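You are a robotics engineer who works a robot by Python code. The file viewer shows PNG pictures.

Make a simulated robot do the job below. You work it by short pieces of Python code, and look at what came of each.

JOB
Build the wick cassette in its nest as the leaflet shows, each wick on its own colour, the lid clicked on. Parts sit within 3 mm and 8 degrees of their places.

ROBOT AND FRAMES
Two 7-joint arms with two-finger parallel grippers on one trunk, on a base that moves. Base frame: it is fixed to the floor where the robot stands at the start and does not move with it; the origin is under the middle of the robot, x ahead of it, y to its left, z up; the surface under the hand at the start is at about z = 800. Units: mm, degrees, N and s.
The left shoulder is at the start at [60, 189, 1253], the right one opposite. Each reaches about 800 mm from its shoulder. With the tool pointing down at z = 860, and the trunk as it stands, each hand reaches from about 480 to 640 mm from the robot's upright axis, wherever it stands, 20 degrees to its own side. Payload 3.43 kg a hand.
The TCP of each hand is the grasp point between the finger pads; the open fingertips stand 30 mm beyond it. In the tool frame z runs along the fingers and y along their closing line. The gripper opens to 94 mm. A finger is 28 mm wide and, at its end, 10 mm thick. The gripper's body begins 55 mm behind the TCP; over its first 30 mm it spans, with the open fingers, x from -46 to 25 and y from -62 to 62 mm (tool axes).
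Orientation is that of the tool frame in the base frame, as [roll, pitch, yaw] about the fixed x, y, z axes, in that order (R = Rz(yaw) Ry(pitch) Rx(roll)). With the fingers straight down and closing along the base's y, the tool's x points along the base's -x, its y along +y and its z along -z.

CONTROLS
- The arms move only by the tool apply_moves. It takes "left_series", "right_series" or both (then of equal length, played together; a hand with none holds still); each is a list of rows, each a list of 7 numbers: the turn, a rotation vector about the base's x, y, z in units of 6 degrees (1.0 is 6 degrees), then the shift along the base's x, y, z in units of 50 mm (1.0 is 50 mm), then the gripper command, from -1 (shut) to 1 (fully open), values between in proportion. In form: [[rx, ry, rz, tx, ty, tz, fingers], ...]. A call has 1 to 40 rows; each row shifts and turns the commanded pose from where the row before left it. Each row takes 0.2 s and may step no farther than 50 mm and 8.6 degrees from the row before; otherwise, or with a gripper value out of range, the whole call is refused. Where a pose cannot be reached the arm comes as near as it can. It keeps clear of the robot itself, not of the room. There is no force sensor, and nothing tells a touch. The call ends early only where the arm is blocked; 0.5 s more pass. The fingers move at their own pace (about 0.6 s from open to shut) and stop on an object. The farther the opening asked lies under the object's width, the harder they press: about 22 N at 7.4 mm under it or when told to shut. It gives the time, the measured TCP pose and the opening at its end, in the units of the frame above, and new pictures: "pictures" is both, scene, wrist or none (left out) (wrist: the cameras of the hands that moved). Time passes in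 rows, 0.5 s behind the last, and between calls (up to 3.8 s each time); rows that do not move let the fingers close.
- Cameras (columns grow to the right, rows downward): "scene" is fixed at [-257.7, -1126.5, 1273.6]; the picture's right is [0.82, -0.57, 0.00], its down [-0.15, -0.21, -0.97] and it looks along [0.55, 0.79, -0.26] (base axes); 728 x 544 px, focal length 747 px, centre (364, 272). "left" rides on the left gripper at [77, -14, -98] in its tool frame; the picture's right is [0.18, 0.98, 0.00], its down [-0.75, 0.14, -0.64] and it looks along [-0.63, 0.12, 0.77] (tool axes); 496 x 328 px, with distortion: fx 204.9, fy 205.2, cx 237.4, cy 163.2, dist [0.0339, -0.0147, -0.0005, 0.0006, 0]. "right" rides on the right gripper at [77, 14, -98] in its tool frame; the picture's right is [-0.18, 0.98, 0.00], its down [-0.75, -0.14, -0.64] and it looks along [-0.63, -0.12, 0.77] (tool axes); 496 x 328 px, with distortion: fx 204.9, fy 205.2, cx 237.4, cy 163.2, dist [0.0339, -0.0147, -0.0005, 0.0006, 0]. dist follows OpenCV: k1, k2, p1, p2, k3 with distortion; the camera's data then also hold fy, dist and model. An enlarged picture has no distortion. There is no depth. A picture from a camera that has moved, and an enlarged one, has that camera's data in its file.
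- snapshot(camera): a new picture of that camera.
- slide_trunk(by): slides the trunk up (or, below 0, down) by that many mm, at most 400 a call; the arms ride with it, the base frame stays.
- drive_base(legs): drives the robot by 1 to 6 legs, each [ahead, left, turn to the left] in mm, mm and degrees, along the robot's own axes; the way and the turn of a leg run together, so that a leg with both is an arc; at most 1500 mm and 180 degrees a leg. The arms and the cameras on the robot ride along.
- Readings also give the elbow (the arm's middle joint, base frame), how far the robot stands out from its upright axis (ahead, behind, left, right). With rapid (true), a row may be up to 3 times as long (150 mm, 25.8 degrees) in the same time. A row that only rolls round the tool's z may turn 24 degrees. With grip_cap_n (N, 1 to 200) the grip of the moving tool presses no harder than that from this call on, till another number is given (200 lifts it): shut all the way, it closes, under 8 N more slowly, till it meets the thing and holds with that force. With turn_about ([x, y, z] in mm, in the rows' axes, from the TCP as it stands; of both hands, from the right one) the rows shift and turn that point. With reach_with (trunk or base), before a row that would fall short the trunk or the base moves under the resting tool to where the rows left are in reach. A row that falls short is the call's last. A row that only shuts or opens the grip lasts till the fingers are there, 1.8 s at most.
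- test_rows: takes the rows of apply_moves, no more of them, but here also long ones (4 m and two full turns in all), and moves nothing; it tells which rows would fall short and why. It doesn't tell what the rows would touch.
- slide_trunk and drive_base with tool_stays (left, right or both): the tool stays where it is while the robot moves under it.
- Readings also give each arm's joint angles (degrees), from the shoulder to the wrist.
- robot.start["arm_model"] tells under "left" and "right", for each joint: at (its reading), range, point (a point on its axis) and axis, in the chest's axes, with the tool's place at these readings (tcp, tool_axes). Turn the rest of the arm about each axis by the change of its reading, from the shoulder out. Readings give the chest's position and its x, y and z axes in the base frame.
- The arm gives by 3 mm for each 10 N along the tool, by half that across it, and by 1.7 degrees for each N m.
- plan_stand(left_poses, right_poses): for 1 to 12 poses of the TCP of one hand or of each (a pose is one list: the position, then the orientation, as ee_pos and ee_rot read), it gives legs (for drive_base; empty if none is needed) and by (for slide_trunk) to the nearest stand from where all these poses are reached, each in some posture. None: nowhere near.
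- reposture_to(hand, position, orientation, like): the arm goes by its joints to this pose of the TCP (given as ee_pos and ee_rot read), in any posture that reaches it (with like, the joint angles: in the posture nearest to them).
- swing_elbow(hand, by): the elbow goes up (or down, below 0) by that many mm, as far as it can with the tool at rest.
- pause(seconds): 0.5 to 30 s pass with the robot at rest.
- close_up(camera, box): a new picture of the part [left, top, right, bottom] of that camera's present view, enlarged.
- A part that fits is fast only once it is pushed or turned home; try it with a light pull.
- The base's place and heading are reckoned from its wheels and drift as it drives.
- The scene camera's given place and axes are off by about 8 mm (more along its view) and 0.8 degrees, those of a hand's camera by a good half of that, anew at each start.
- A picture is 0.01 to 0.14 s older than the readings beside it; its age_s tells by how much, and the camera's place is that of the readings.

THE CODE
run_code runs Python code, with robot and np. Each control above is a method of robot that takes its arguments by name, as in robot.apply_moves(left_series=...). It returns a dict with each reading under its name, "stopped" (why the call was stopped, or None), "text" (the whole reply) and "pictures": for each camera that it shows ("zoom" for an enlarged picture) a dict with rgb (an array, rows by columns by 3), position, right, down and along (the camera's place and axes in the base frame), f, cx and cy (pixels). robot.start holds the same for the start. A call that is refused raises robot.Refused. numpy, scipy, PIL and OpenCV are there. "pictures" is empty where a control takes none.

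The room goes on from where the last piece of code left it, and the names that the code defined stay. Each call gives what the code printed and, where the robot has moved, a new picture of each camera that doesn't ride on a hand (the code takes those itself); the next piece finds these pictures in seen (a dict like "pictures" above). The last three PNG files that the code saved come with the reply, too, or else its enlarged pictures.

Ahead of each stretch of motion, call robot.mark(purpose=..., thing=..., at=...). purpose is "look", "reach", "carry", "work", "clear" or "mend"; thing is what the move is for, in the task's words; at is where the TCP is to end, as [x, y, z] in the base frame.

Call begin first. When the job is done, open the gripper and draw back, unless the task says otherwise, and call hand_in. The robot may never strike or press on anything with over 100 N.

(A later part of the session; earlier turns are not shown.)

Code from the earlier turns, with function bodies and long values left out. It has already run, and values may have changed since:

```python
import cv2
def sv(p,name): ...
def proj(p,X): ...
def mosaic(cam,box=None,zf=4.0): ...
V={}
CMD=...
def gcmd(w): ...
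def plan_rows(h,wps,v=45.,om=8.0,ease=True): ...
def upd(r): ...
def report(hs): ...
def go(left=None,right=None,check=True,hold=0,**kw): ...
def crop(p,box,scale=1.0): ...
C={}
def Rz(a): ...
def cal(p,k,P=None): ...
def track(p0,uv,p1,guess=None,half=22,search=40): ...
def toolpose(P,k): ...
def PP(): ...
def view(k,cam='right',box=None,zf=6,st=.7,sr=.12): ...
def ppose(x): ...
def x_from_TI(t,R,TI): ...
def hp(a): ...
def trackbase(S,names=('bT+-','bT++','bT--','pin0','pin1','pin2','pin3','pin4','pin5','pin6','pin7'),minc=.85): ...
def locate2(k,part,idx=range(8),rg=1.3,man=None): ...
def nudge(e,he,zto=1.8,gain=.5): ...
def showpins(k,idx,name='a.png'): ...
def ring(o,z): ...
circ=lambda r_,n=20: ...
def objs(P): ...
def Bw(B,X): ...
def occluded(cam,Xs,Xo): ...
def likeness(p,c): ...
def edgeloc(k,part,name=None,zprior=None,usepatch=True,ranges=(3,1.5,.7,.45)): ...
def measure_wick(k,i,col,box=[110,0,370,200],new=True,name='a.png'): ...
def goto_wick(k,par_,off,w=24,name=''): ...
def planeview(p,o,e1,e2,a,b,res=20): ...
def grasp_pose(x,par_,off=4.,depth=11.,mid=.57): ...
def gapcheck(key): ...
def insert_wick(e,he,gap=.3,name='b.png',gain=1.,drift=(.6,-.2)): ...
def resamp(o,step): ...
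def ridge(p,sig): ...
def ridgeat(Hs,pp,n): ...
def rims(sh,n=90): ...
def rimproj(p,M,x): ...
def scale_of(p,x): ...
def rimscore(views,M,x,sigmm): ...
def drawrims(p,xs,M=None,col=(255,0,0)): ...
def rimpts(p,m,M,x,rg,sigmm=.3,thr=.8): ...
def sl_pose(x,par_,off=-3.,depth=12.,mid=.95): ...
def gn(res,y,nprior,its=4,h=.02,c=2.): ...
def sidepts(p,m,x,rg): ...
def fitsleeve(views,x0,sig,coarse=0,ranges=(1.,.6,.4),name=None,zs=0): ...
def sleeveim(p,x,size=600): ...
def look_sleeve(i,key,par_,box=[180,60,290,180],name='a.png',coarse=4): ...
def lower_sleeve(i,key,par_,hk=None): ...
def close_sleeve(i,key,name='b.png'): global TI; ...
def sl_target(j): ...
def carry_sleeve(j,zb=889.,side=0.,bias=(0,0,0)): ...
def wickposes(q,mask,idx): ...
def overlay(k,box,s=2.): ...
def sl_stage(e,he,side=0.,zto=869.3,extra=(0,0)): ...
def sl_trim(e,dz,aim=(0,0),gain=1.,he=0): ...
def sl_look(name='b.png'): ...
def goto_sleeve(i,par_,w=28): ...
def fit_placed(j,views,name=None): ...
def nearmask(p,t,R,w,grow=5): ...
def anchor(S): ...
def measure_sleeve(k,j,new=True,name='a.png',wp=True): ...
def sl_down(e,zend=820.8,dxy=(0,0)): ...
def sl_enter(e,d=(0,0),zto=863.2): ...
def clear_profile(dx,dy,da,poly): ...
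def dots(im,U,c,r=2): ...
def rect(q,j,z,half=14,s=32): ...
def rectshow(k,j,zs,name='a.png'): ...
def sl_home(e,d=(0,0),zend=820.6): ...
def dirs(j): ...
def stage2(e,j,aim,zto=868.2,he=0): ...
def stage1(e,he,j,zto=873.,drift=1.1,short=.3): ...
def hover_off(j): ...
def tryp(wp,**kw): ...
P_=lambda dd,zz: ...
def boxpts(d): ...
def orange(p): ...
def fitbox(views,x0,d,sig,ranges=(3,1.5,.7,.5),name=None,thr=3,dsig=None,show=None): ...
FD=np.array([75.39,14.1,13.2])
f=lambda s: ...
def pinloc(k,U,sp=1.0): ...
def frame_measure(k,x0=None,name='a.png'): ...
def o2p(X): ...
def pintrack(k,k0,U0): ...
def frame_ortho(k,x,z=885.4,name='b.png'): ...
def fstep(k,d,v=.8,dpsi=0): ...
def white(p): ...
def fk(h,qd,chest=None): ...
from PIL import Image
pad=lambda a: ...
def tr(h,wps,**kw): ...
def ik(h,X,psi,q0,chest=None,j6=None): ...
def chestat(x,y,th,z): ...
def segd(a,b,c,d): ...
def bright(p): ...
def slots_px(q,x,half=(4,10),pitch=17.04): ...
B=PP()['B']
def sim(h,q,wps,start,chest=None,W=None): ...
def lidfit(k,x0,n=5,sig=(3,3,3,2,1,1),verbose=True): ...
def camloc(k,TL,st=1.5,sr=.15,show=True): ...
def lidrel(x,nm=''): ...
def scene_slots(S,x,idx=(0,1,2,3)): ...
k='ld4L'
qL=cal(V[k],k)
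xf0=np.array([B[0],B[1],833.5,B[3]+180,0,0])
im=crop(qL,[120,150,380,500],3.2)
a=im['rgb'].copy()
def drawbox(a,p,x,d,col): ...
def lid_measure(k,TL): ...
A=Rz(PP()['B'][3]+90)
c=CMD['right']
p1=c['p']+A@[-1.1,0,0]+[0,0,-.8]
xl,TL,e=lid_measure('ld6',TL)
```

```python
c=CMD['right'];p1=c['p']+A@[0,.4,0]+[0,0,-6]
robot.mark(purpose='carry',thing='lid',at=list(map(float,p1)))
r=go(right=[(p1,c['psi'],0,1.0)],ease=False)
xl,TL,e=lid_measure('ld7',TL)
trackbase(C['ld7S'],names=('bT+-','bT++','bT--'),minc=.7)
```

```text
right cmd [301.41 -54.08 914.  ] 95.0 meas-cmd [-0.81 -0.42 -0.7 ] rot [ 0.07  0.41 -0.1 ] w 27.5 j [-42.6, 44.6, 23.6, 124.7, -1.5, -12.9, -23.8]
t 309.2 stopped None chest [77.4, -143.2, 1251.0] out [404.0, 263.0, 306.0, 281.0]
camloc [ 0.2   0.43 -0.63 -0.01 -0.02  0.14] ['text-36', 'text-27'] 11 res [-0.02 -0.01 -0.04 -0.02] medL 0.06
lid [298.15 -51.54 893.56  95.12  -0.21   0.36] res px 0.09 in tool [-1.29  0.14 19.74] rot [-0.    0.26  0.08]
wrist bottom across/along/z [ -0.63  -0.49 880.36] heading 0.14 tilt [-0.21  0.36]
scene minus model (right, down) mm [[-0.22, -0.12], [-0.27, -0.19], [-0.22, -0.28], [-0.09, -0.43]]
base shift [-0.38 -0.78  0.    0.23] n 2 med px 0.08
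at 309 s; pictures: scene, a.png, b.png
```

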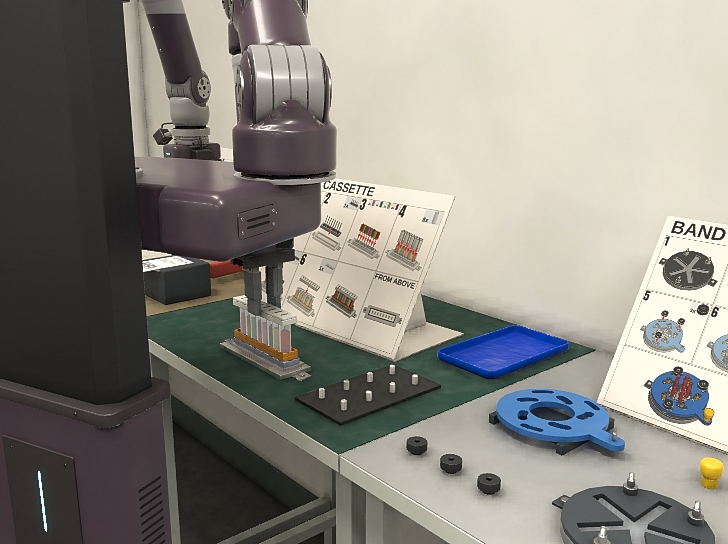

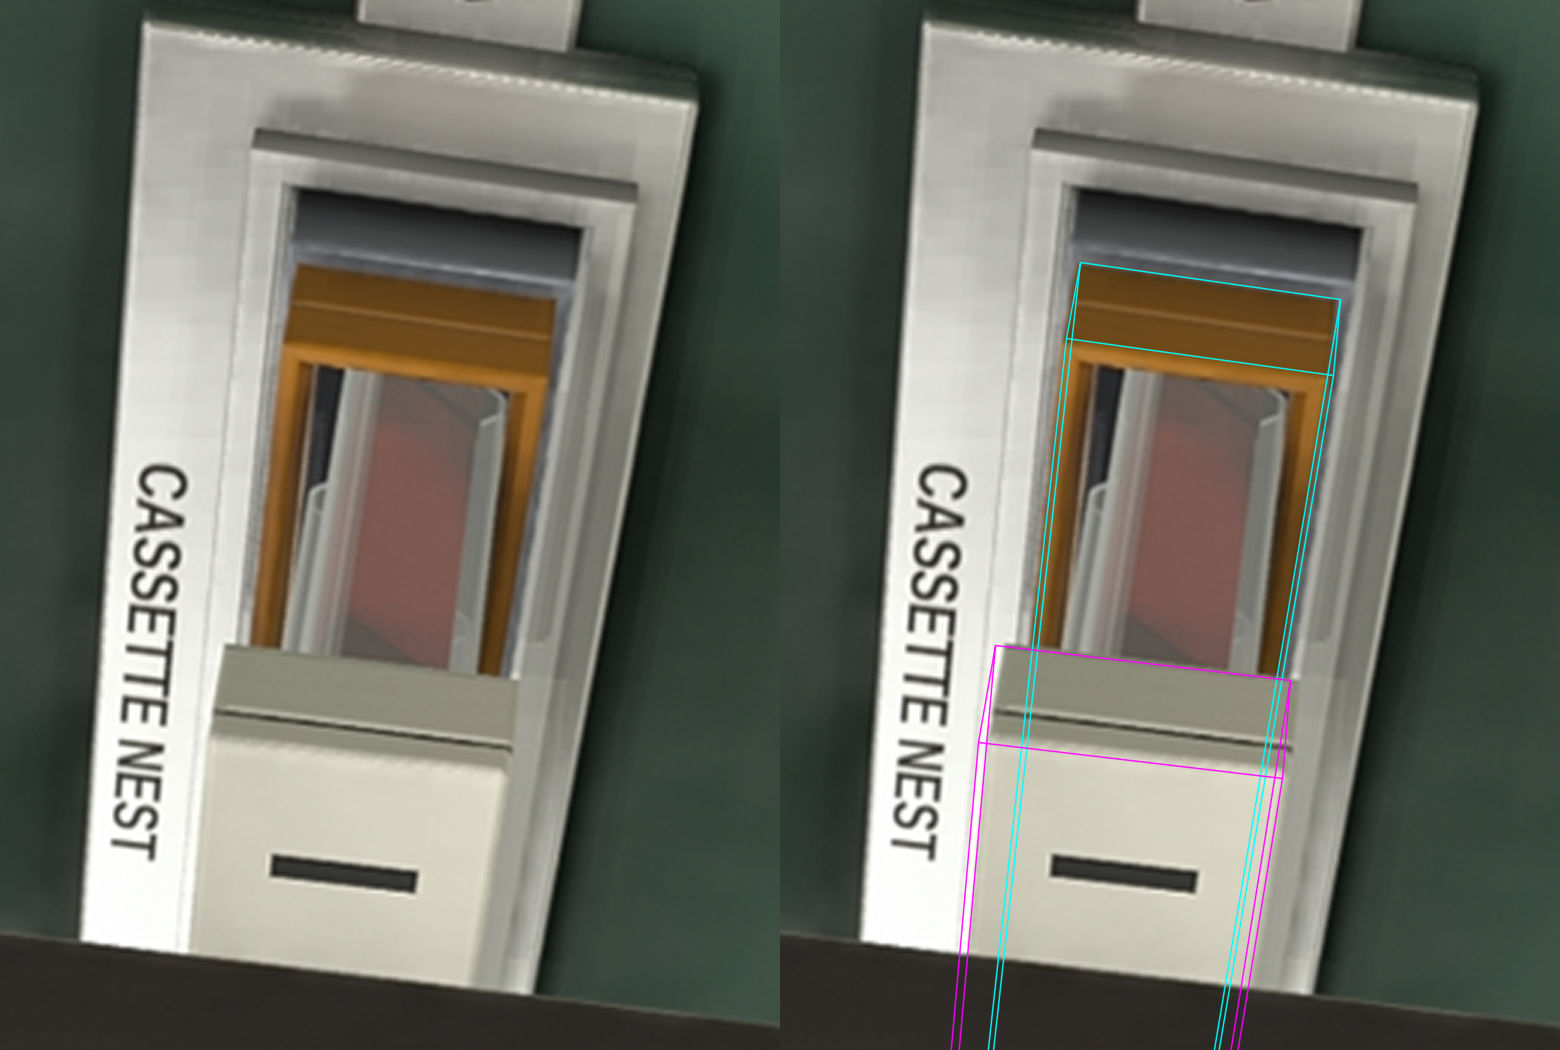

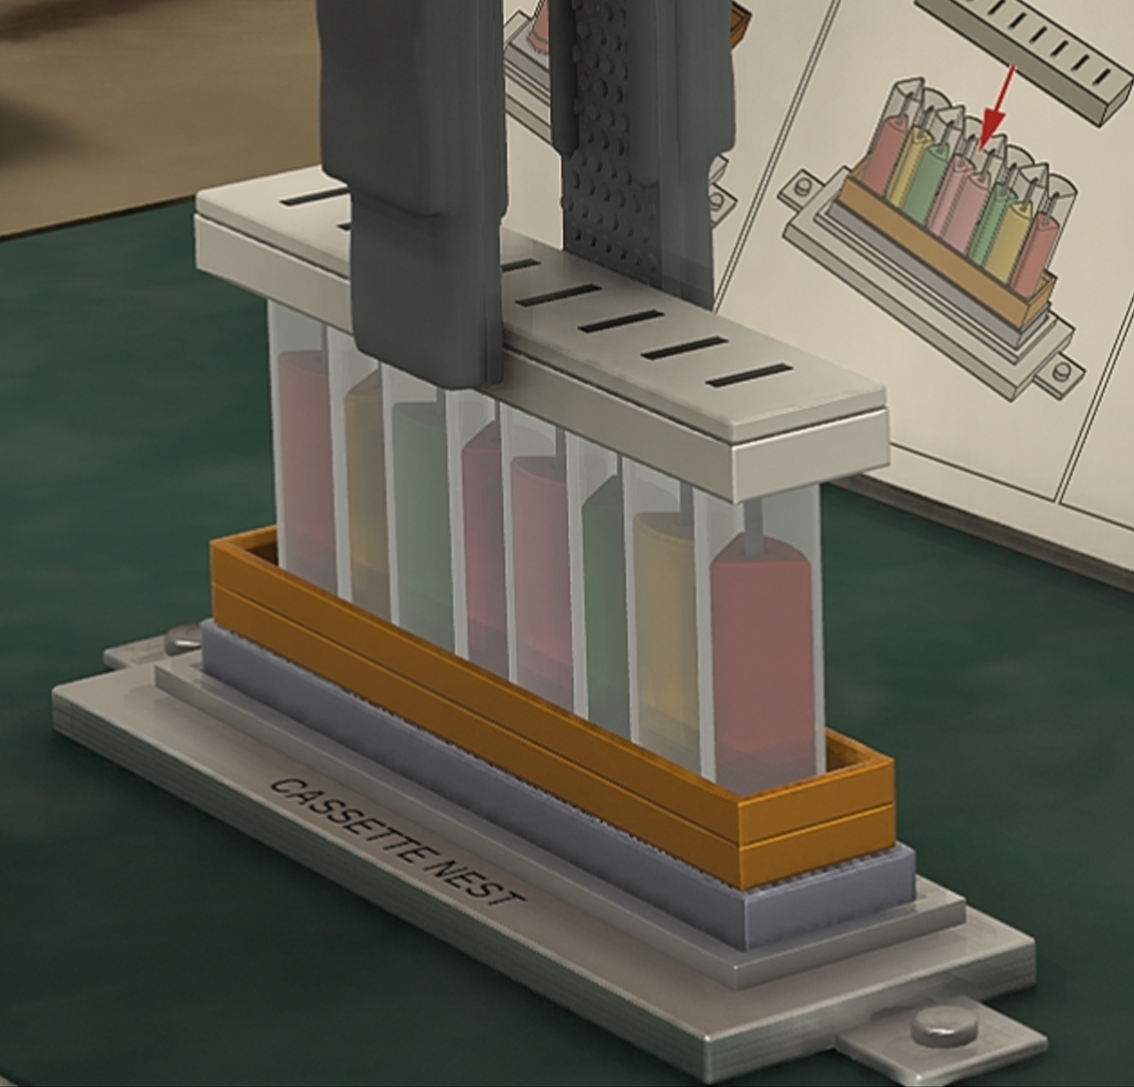

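```python
c=CMD['right'];p1=c['p']+A@[0.2,-.2,0]+[0,0,-10]
robot.mark(purpose='work',thing='lid',at=list(map(float,p1)))
r=go(right=[(p1,c['psi'],0,1.25)],ease=False,hold=1)
xl,TL,e=lid_measure('ld8',TL)
trackbase(C['ld8S'],names=('bT+-','bT++','bT--'),minc=.7)
```

```text
right cmd [301.62 -54.26 904.  ] 95.0 meas-cmd [-1.12 -0.24  7.2 ] rot [-0.01  0.1  -0.2 ] w 27.5 j [-42.5, 45.2, 23.8, 124.1, -1.2, -13.1, -24.1]
t 311.2 stopped None chest [76.2, -144.6, 1250.1] out [403.0, 263.0, 306.0, 281.0]
camloc [-0.95  0.99 -1.7   0.01  0.03  0.15] ['text-36', 'text-27'] 10 res [-0.02 -0.01 -0.04 -0.02] medL 0.05
lid [298.21 -51.26 890.07  95.    -0.21   0.11] res px 0.02 in tool [-1.3   0.1  19.72] rot [-0.    0.22  0.12]
wrist bottom across/along/z [ -0.3    0.34 876.87] heading -0.07 tilt [-0.21  0.11]
scene minus model (right, down) mm [[0.19, -0.39], [0.09, -0.46], [0.13, -0.55], [-0.02, -0.64]]
base shift [-0.52 -0.94  0.    0.22] n 2 med px 0.11
at 311 s; pictures: scene, a.png, b.png
```

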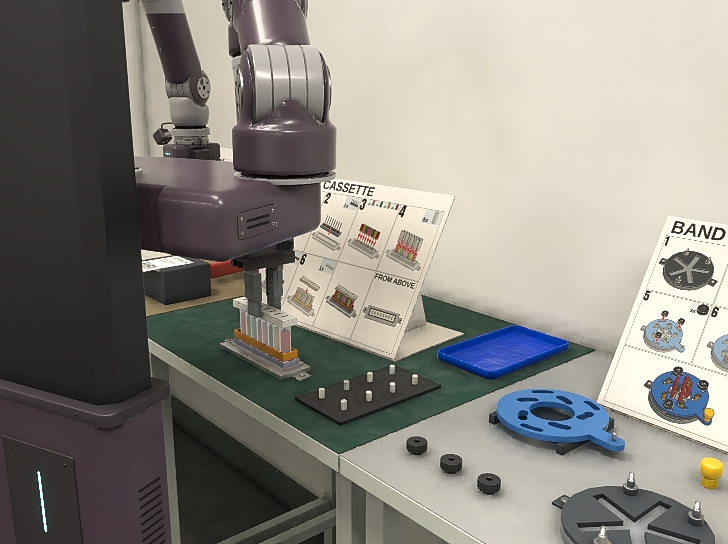

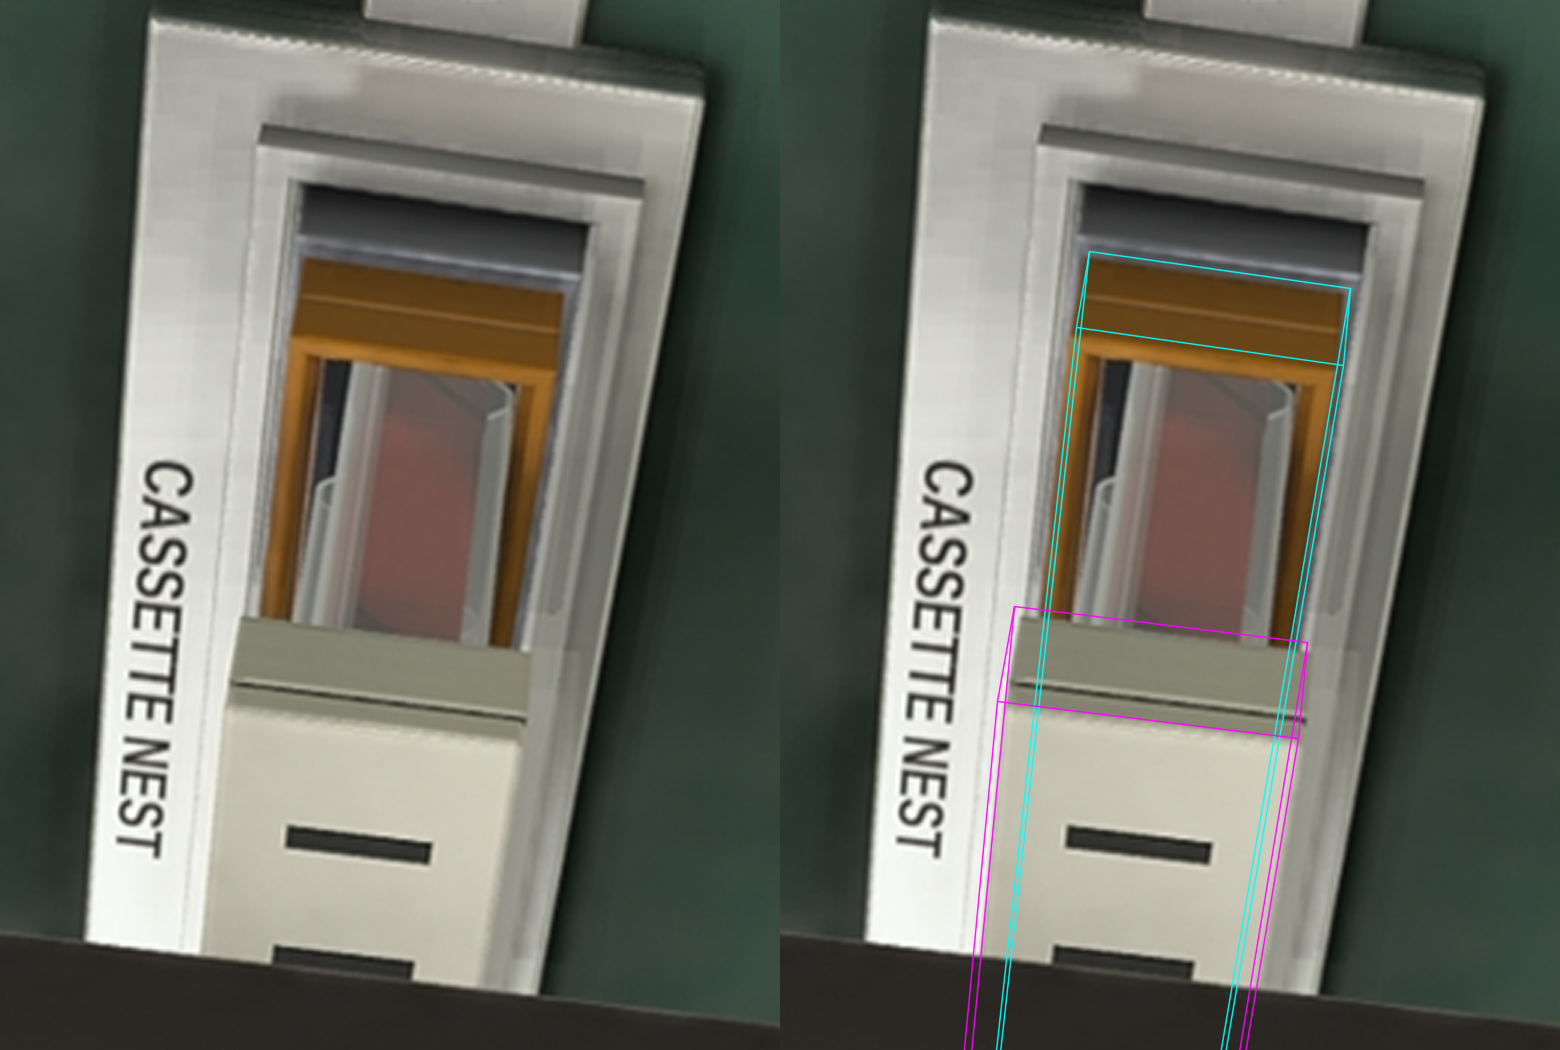

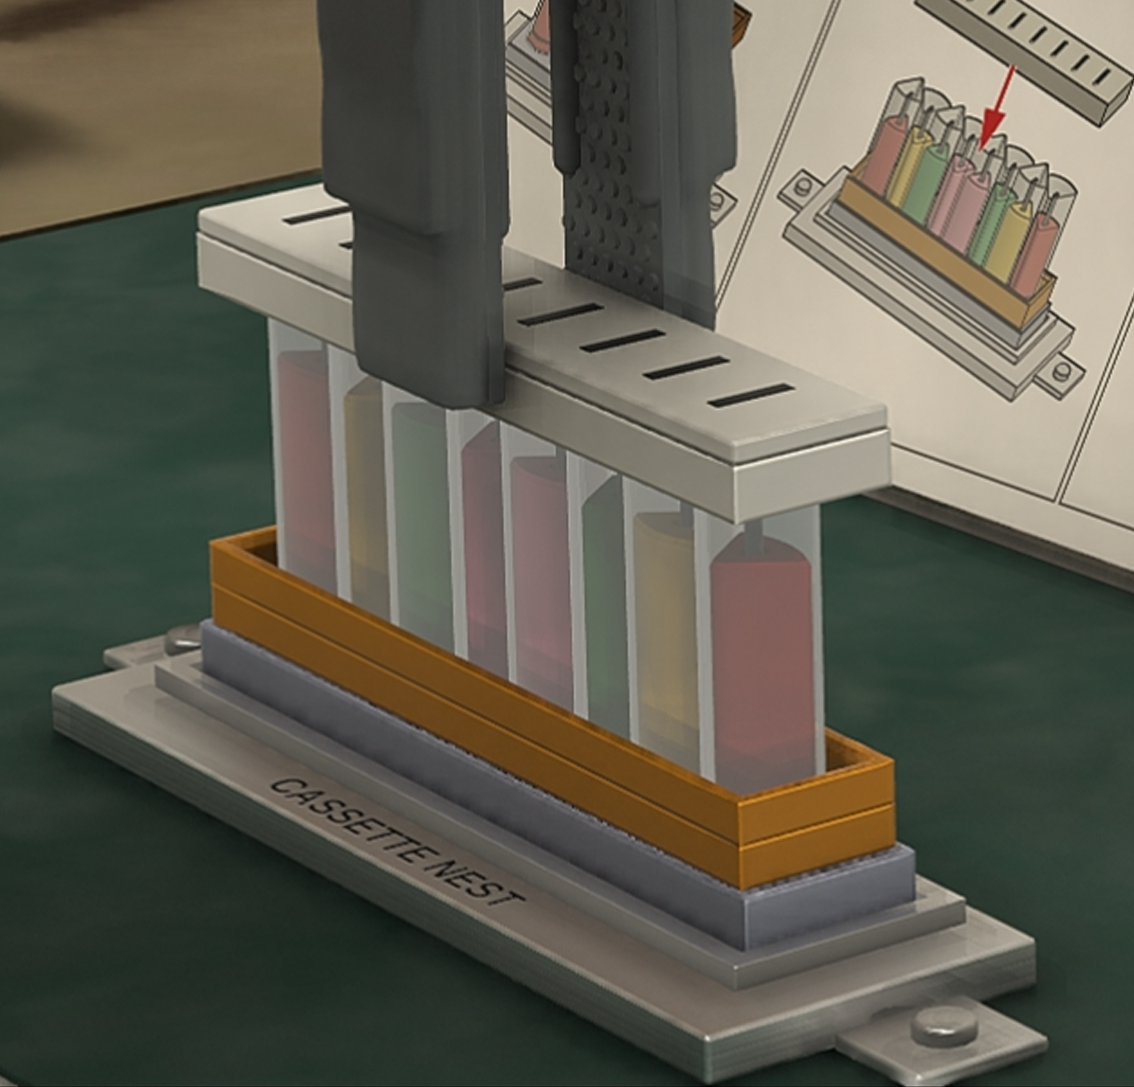

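```python
c=CMD['right'];p1=c['p']+[0,0,-4.2]
robot.mark(purpose='work',thing='lid',at=list(map(float,p1)))
r=go(right=[(p1,c['psi'],0,1.4)],ease=False,hold=1)
xl,TL,e=lid_measure('ld9',TL)
def shift(S0,S1,X,half=22):
    q0,q1=cal(S0,'S'),cal(S1,'S');u0=proj(q0,X);u,cc=track(q0,u0,q1,proj(q1,X),half=half,search=22);return np.round((u-proj(q1,X))/scale_of(q0,X),2),round(cc,2)
tw,Rw=ppose(xl)
PTS={'lid near':tw+Rw@[-75,14,-5],'lid far':tw+Rw@[75,14,-5],'slot':tw+Rw@[-42.6,0,0]}
for n_,X in PTS.items(): print(n_,shift(C['ld8S'],C['ld9S'],X))
```

```text
right cmd [301.62 -54.26 899.8 ] 95.0 meas-cmd [-1.42 -0.74  8.6 ] rot [ 0.09  0.11 -0.2 ] w 28.2 j [-42.4, 45.6, 24.0, 123.8, -1.4, -13.5, -24.1]
t 312.4 stopped None chest [75.9, -144.1, 1250.0] out [403.0, 263.0, 307.0, 280.0]
camloc [-0.66  1.14 -0.54  0.02 -0.01  0.17] ['text-36', 'text-27'] 9 res [-0.02 -0.02 -0.03 -0.02] medL 0.05
lid [298.14 -51.15 889.93  95.    -0.15   0.08] res px 0.07 in tool [-1.19  0.12 17.94] rot [-0.    0.26  0.13]
wrist bottom across/along/z [ -0.2    0.63 876.73] heading -0.06 tilt [-0.15  0.08]
scene minus model (right, down) mm [[0.26, -0.5], [0.21, -0.58], [0.22, -0.66], [0.05, -0.74]]
lid near (array([-0.04,  0.08]), 0.98)
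lid far (array([-0.06, -0.08]), 1.0)
slot (array([-0.21,  0.06]), 0.99)
at 312 s; pictures: scene, a.png, b.png
```

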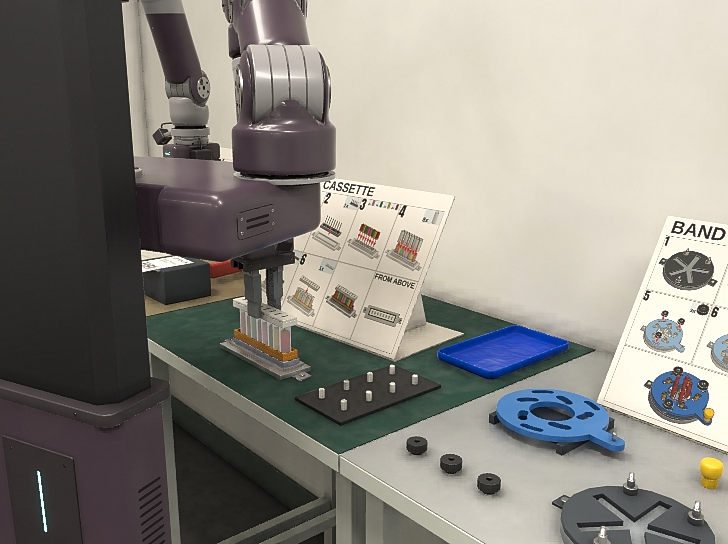

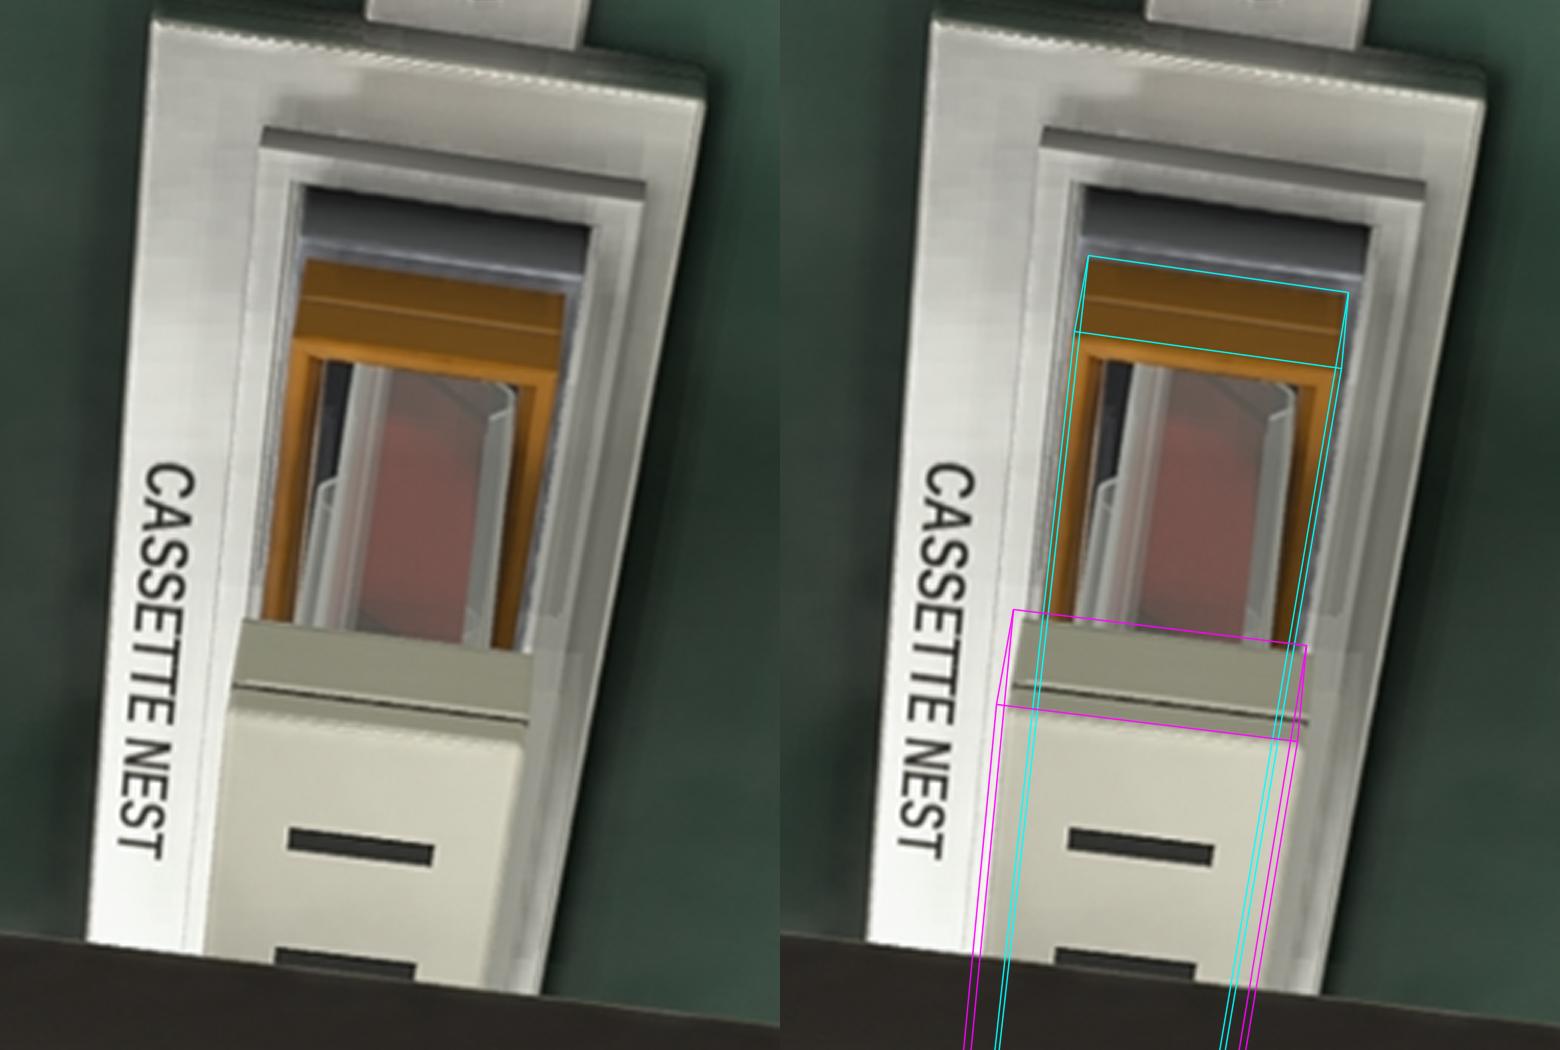

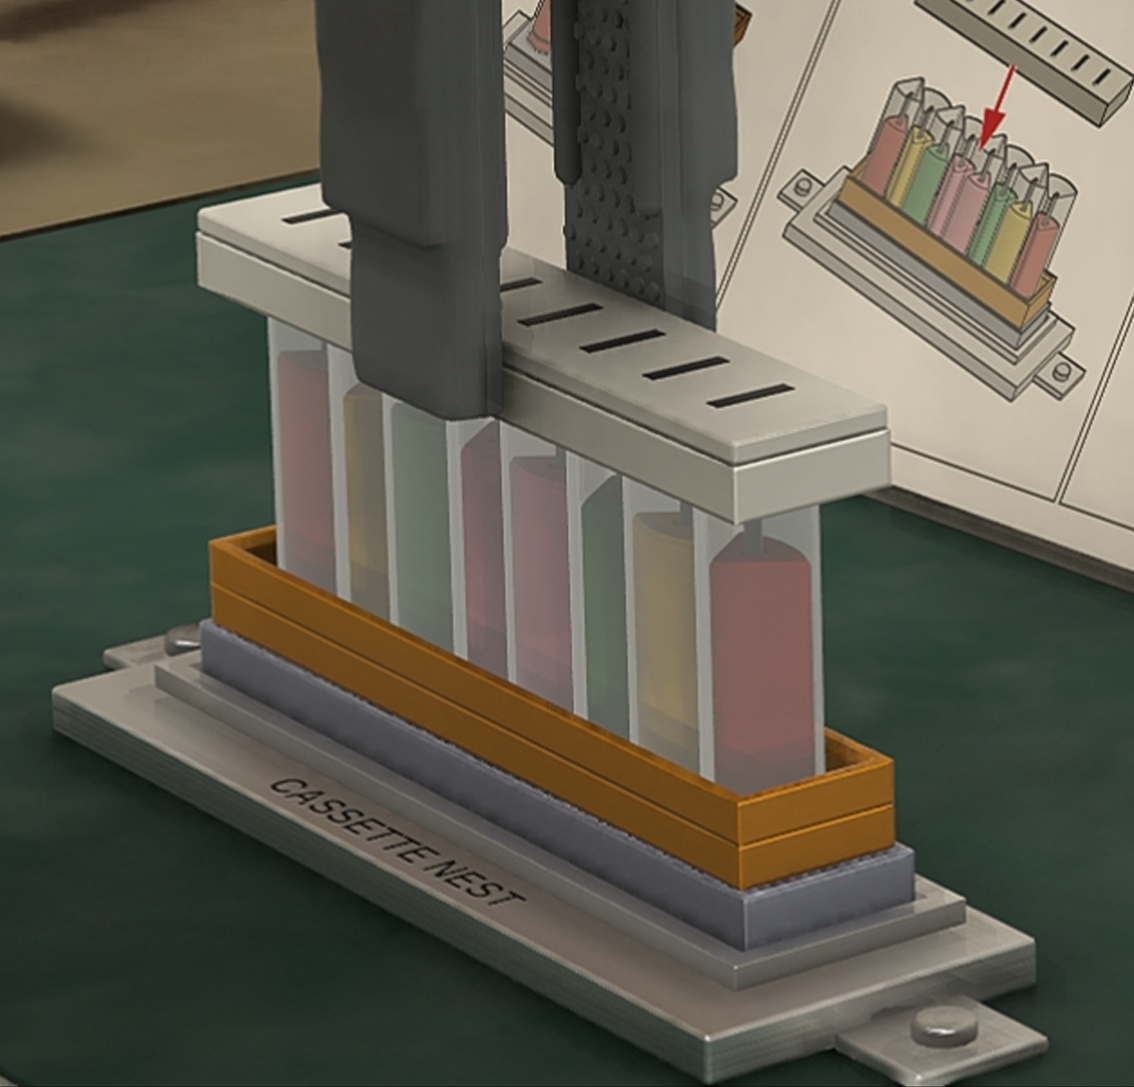

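```python
c=CMD['right'];p1=c['p']+[0,0,11.0]
robot.mark(purpose='work',thing='lid',at=list(map(float,p1)))
r=go(right=[(c['p']+[0,0,7],c['psi'],0,2.4),(p1,c['psi'],0,1.0)],ease=False)
xl,TL,e=lid_measure('ld10',TL)
Bc=PP()['B'];Rb=Rz(Bc[3]+180);b0=np.r_[Bc[:2],0]
PTS.update({'frame near':b0+Rb@[-75.4,14,828],'frame far':b0+Rb@[75.4,14,830],'base near':b0+Rb@[-77,15.5,818],'wick0 top':b0+Rb@[-59.6,0,866],'nest':b0+Rb@[-95,27,808]})
for n_,X in PTS.items(): print(n_,shift(C['ld9S'],C['ld10S'],X,half=16))
```

```text
right cmd [301.62 -54.26 910.8 ] 95.0 meas-cmd [-0.92 -0.94 -0.2 ] rot [ 0.07  0.31 -0.1 ] w 27.6 j [-42.7, 45.0, 24.0, 124.3, -1.4, -13.2, -23.8]
t 314.0 stopped None chest [77.4, -144.6, 1249.9] out [404.0, 263.0, 306.0, 281.0]
camloc [-0.41  1.54 -1.14  0.    0.01  0.13] ['text-36', 'text-27'] 10 res [-0.02 -0.01 -0.03 -0.  ] medL 0.05
lid [298.3  -51.23 892.29  95.06  -0.19   0.29] res px 0.04 in tool [-1.18  0.12 17.56] rot [-0.    0.27  0.13]
wrist bottom across/along/z [ -0.1    0.53 879.09] heading 0.01 tilt [-0.19  0.29]
scene minus model (right, down) mm [[-0.07, -0.27], [-0.13, -0.31], [-0.07, -0.38], [-0.21, -0.44]]
lid near (array([-0.12, -2.12]), 0.98)
lid far (array([-0.16, -1.82]), 1.0)
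slot (array([-0.1 , -2.04]), 1.0)
frame near (array([-0.1, -2. ]), 0.98)
frame far (array([-0.18, -1.75]), 0.99)
base near (array([-0.03, -1.9 ]), 0.94)
wick0 top (array([-0.09, -1.98]), 0.99)
nest (array([-0.06,  0.03]), 1.0)
at 314 s; pictures: scene, a.png, b.png
```

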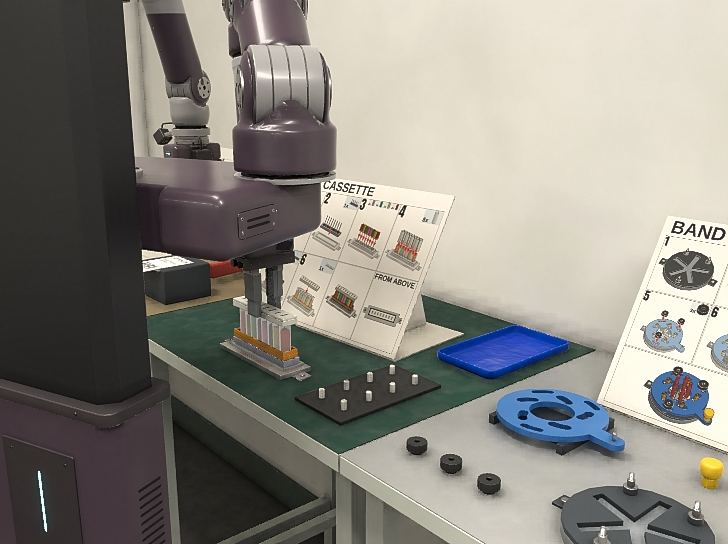

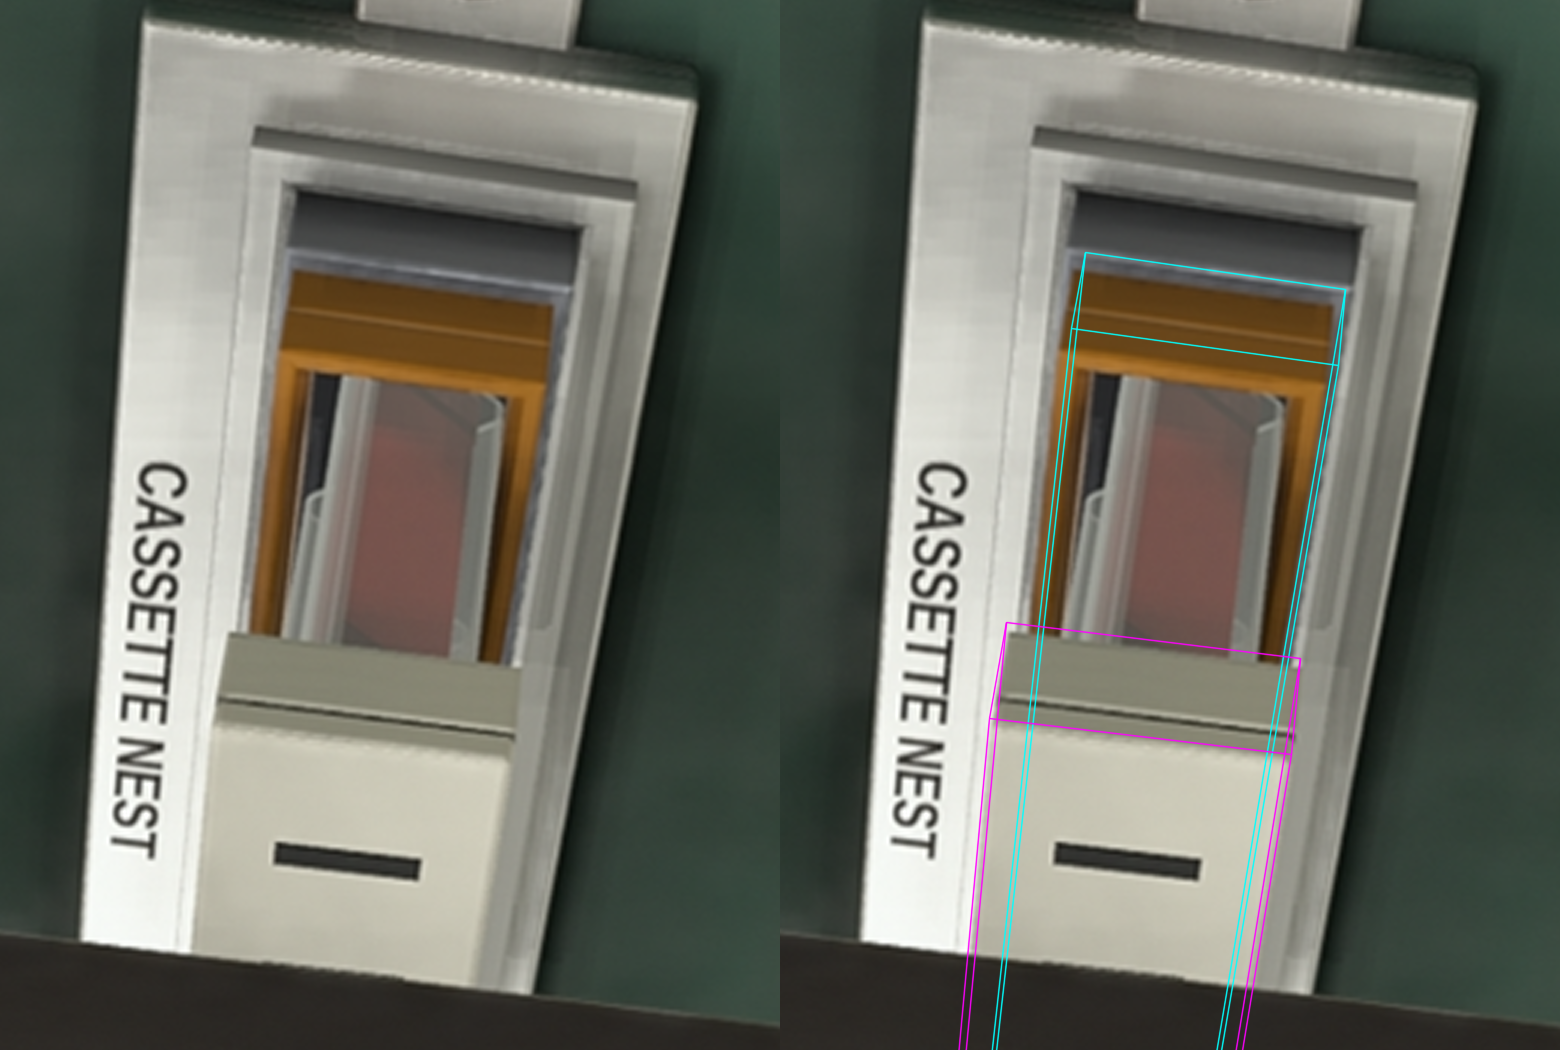

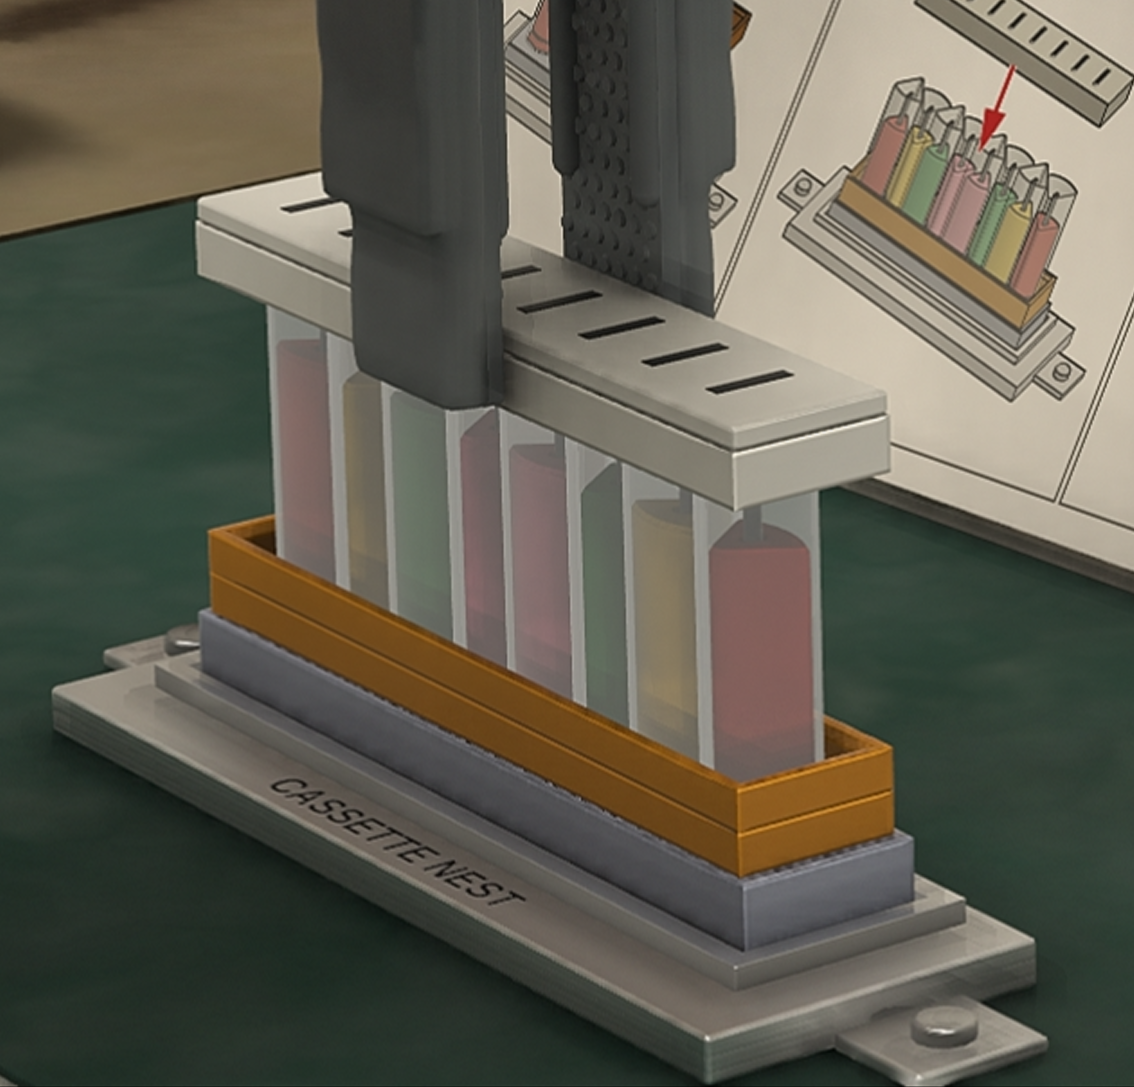

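```python
c=CMD['right'];p1=c['p']+A@[0,.3,0]+[0,0,-3.2]
robot.mark(purpose='carry',thing='wick cassette',at=list(map(float,p1)))
r=go(right=[(p1,c['psi'],0,1.1)],ease=False)
C['ld11S']=mosaic('scene',[205,255,326,380],6)
for n_,X in PTS.items(): print(n_,shift(C['ld9S'],C['ld11S'],X,half=16))
c=CMD['right'];p=c['p']
for up in (70,85,100): print(up,tr('right',[(p+[0,0,20],c['psi'],56,15),(p+[0,0,up],c['psi'],70,30)]))
```

```text
right cmd [301.6  -53.96 907.6 ] 95.0 meas-cmd [-1.1  -1.84  1.5 ] rot [ 0.07  0.31 -0.1 ] w 27.6 j [-42.7, 45.4, 24.1, 123.9, -1.5, -13.5, -23.8]
t 314.7 stopped None chest [77.3, -144.6, 1250.0] out [404.0, 263.0, 306.0, 281.0]
lid near (array([-0.32, -0.41]), 0.98)
lid far (array([-0.37, -0.09]), 1.0)
slot (array([-0.02, -0.38]), 1.0)
frame near (array([-0.26, -0.25]), 0.99)
frame far (array([-0.37, -0.01]), 1.0)
base near (array([-0.33, -0.15]), 0.96)
wick0 top (array([-0.27, -0.23]), 0.99)
nest (array([-0.06,  0.03]), 1.0)
70 (4, 'every row is in reach')
85 (5, 'every row is in reach')
100 (5, 'every row is in reach')
at 315 s; pictures: scene, 3016_zoom.png, 3017_zoom.png
```

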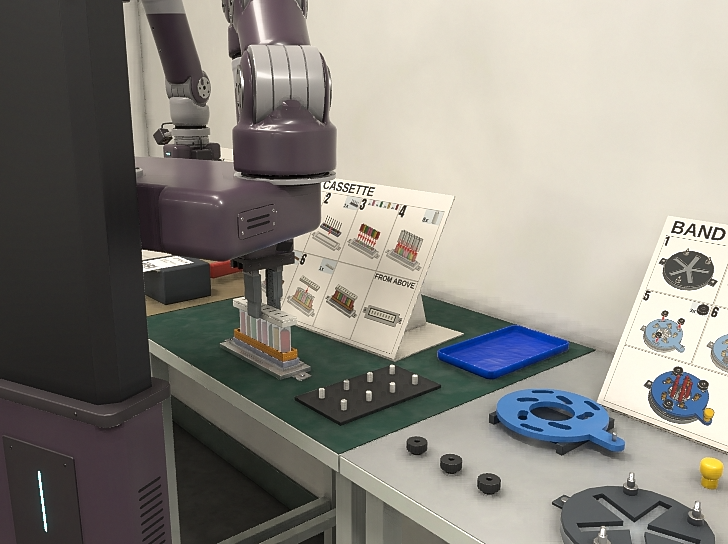

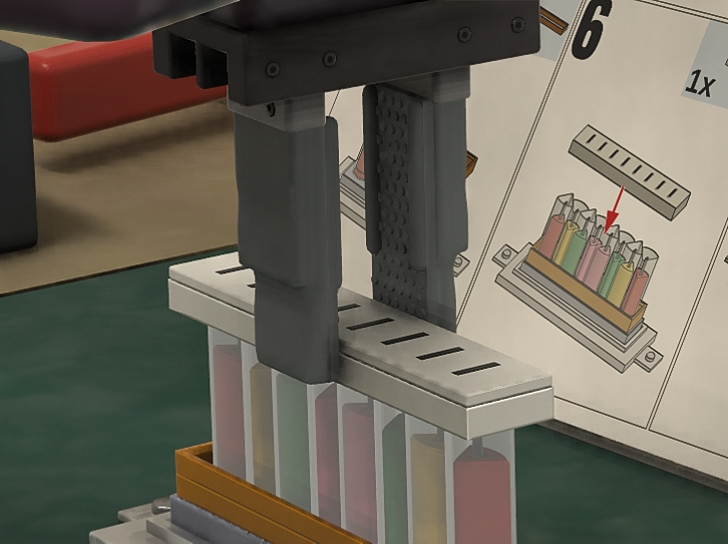

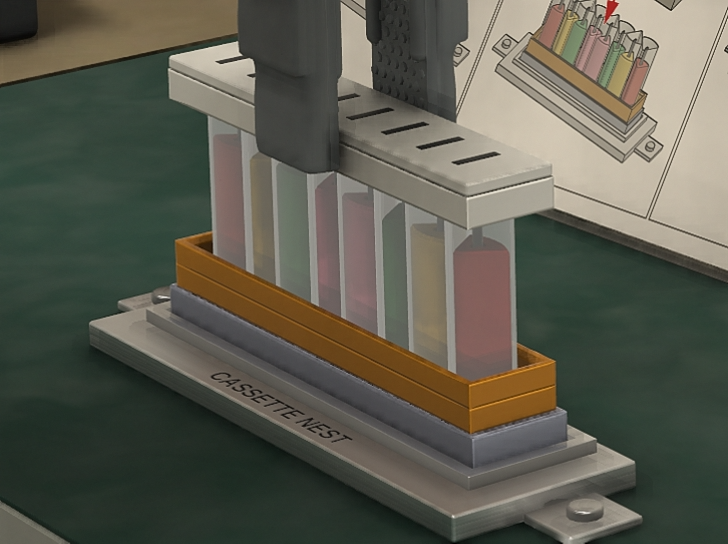

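```python
c=CMD['right'];p=c['p'].copy()
robot.mark(purpose='clear',thing='lid',at=list(map(float,p+[0,0,95])))
rows=[[0,0,0,0,0,0,gcmd(46)]]
c['w']=46.
rr,end=plan_rows('right',[(p+[0,0,20],c['psi'],54,15),(p+[0,0,95],c['psi'],80,30)])
print(robot.test_rows(right_series=rows+rr)['text'])
r=robot.apply_moves(right_series=rows+rr);upd(r);CMD['right']=end;report(['right'])
C['endS']=mosaic('scene',[205,255,326,380],6);sv(crop(C['endS'],[60,200,690,754],1.9),'a.png')
for n_,X in PTS.items(): print(n_,shift(C['ld9S'],C['endS'],X,half=16))
trackbase(C['endS'],names=('bT+-','bT++','bT--'),minc=.7);print(PP()['B'],PP()['n'])
q=view('end','right',None,3);sv(q,'b.png')
L_=mosaic('scene',[240,165,460,365],5);sv(L_,'c.png')
```

```text
every row is in reach
right cmd [ 301.6   -53.96 1002.6 ] 95.0 meas-cmd [-0.8  -0.44 -0.8 ] rot [ 0.01 -0.1  -0.1 ] w 79.3 j [-42.9, 26.9, 18.9, 133.8, -2.4, 0.4, -22.6]
t 316.7 stopped None chest [77.2, -144.7, 1249.9] out [404.0, 263.0, 306.0, 281.0]
lid near (array([-0.53, -0.09]), 0.99)
lid far (array([-0.6, -0.1]), 0.99)
slot (array([-0.35, -0.12]), 0.99)
frame near (array([-0.42, -0.08]), 0.99)
frame far (array([-0.47, -0.01]), 0.99)
base near (array([-0.48, -0.02]), 0.99)
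wick0 top (array([-0.49, -0.09]), 0.99)
nest (array([-0.07,  0.03]), 1.0)
base shift [-1.17 -1.03  0.    0.23] n 2 med px 0.10
[297.72 -51.88 809.5  -84.94] [298.38 -50.89   4.93]
at 317 s; pictures: scene, a.png, b.png, c.png
```

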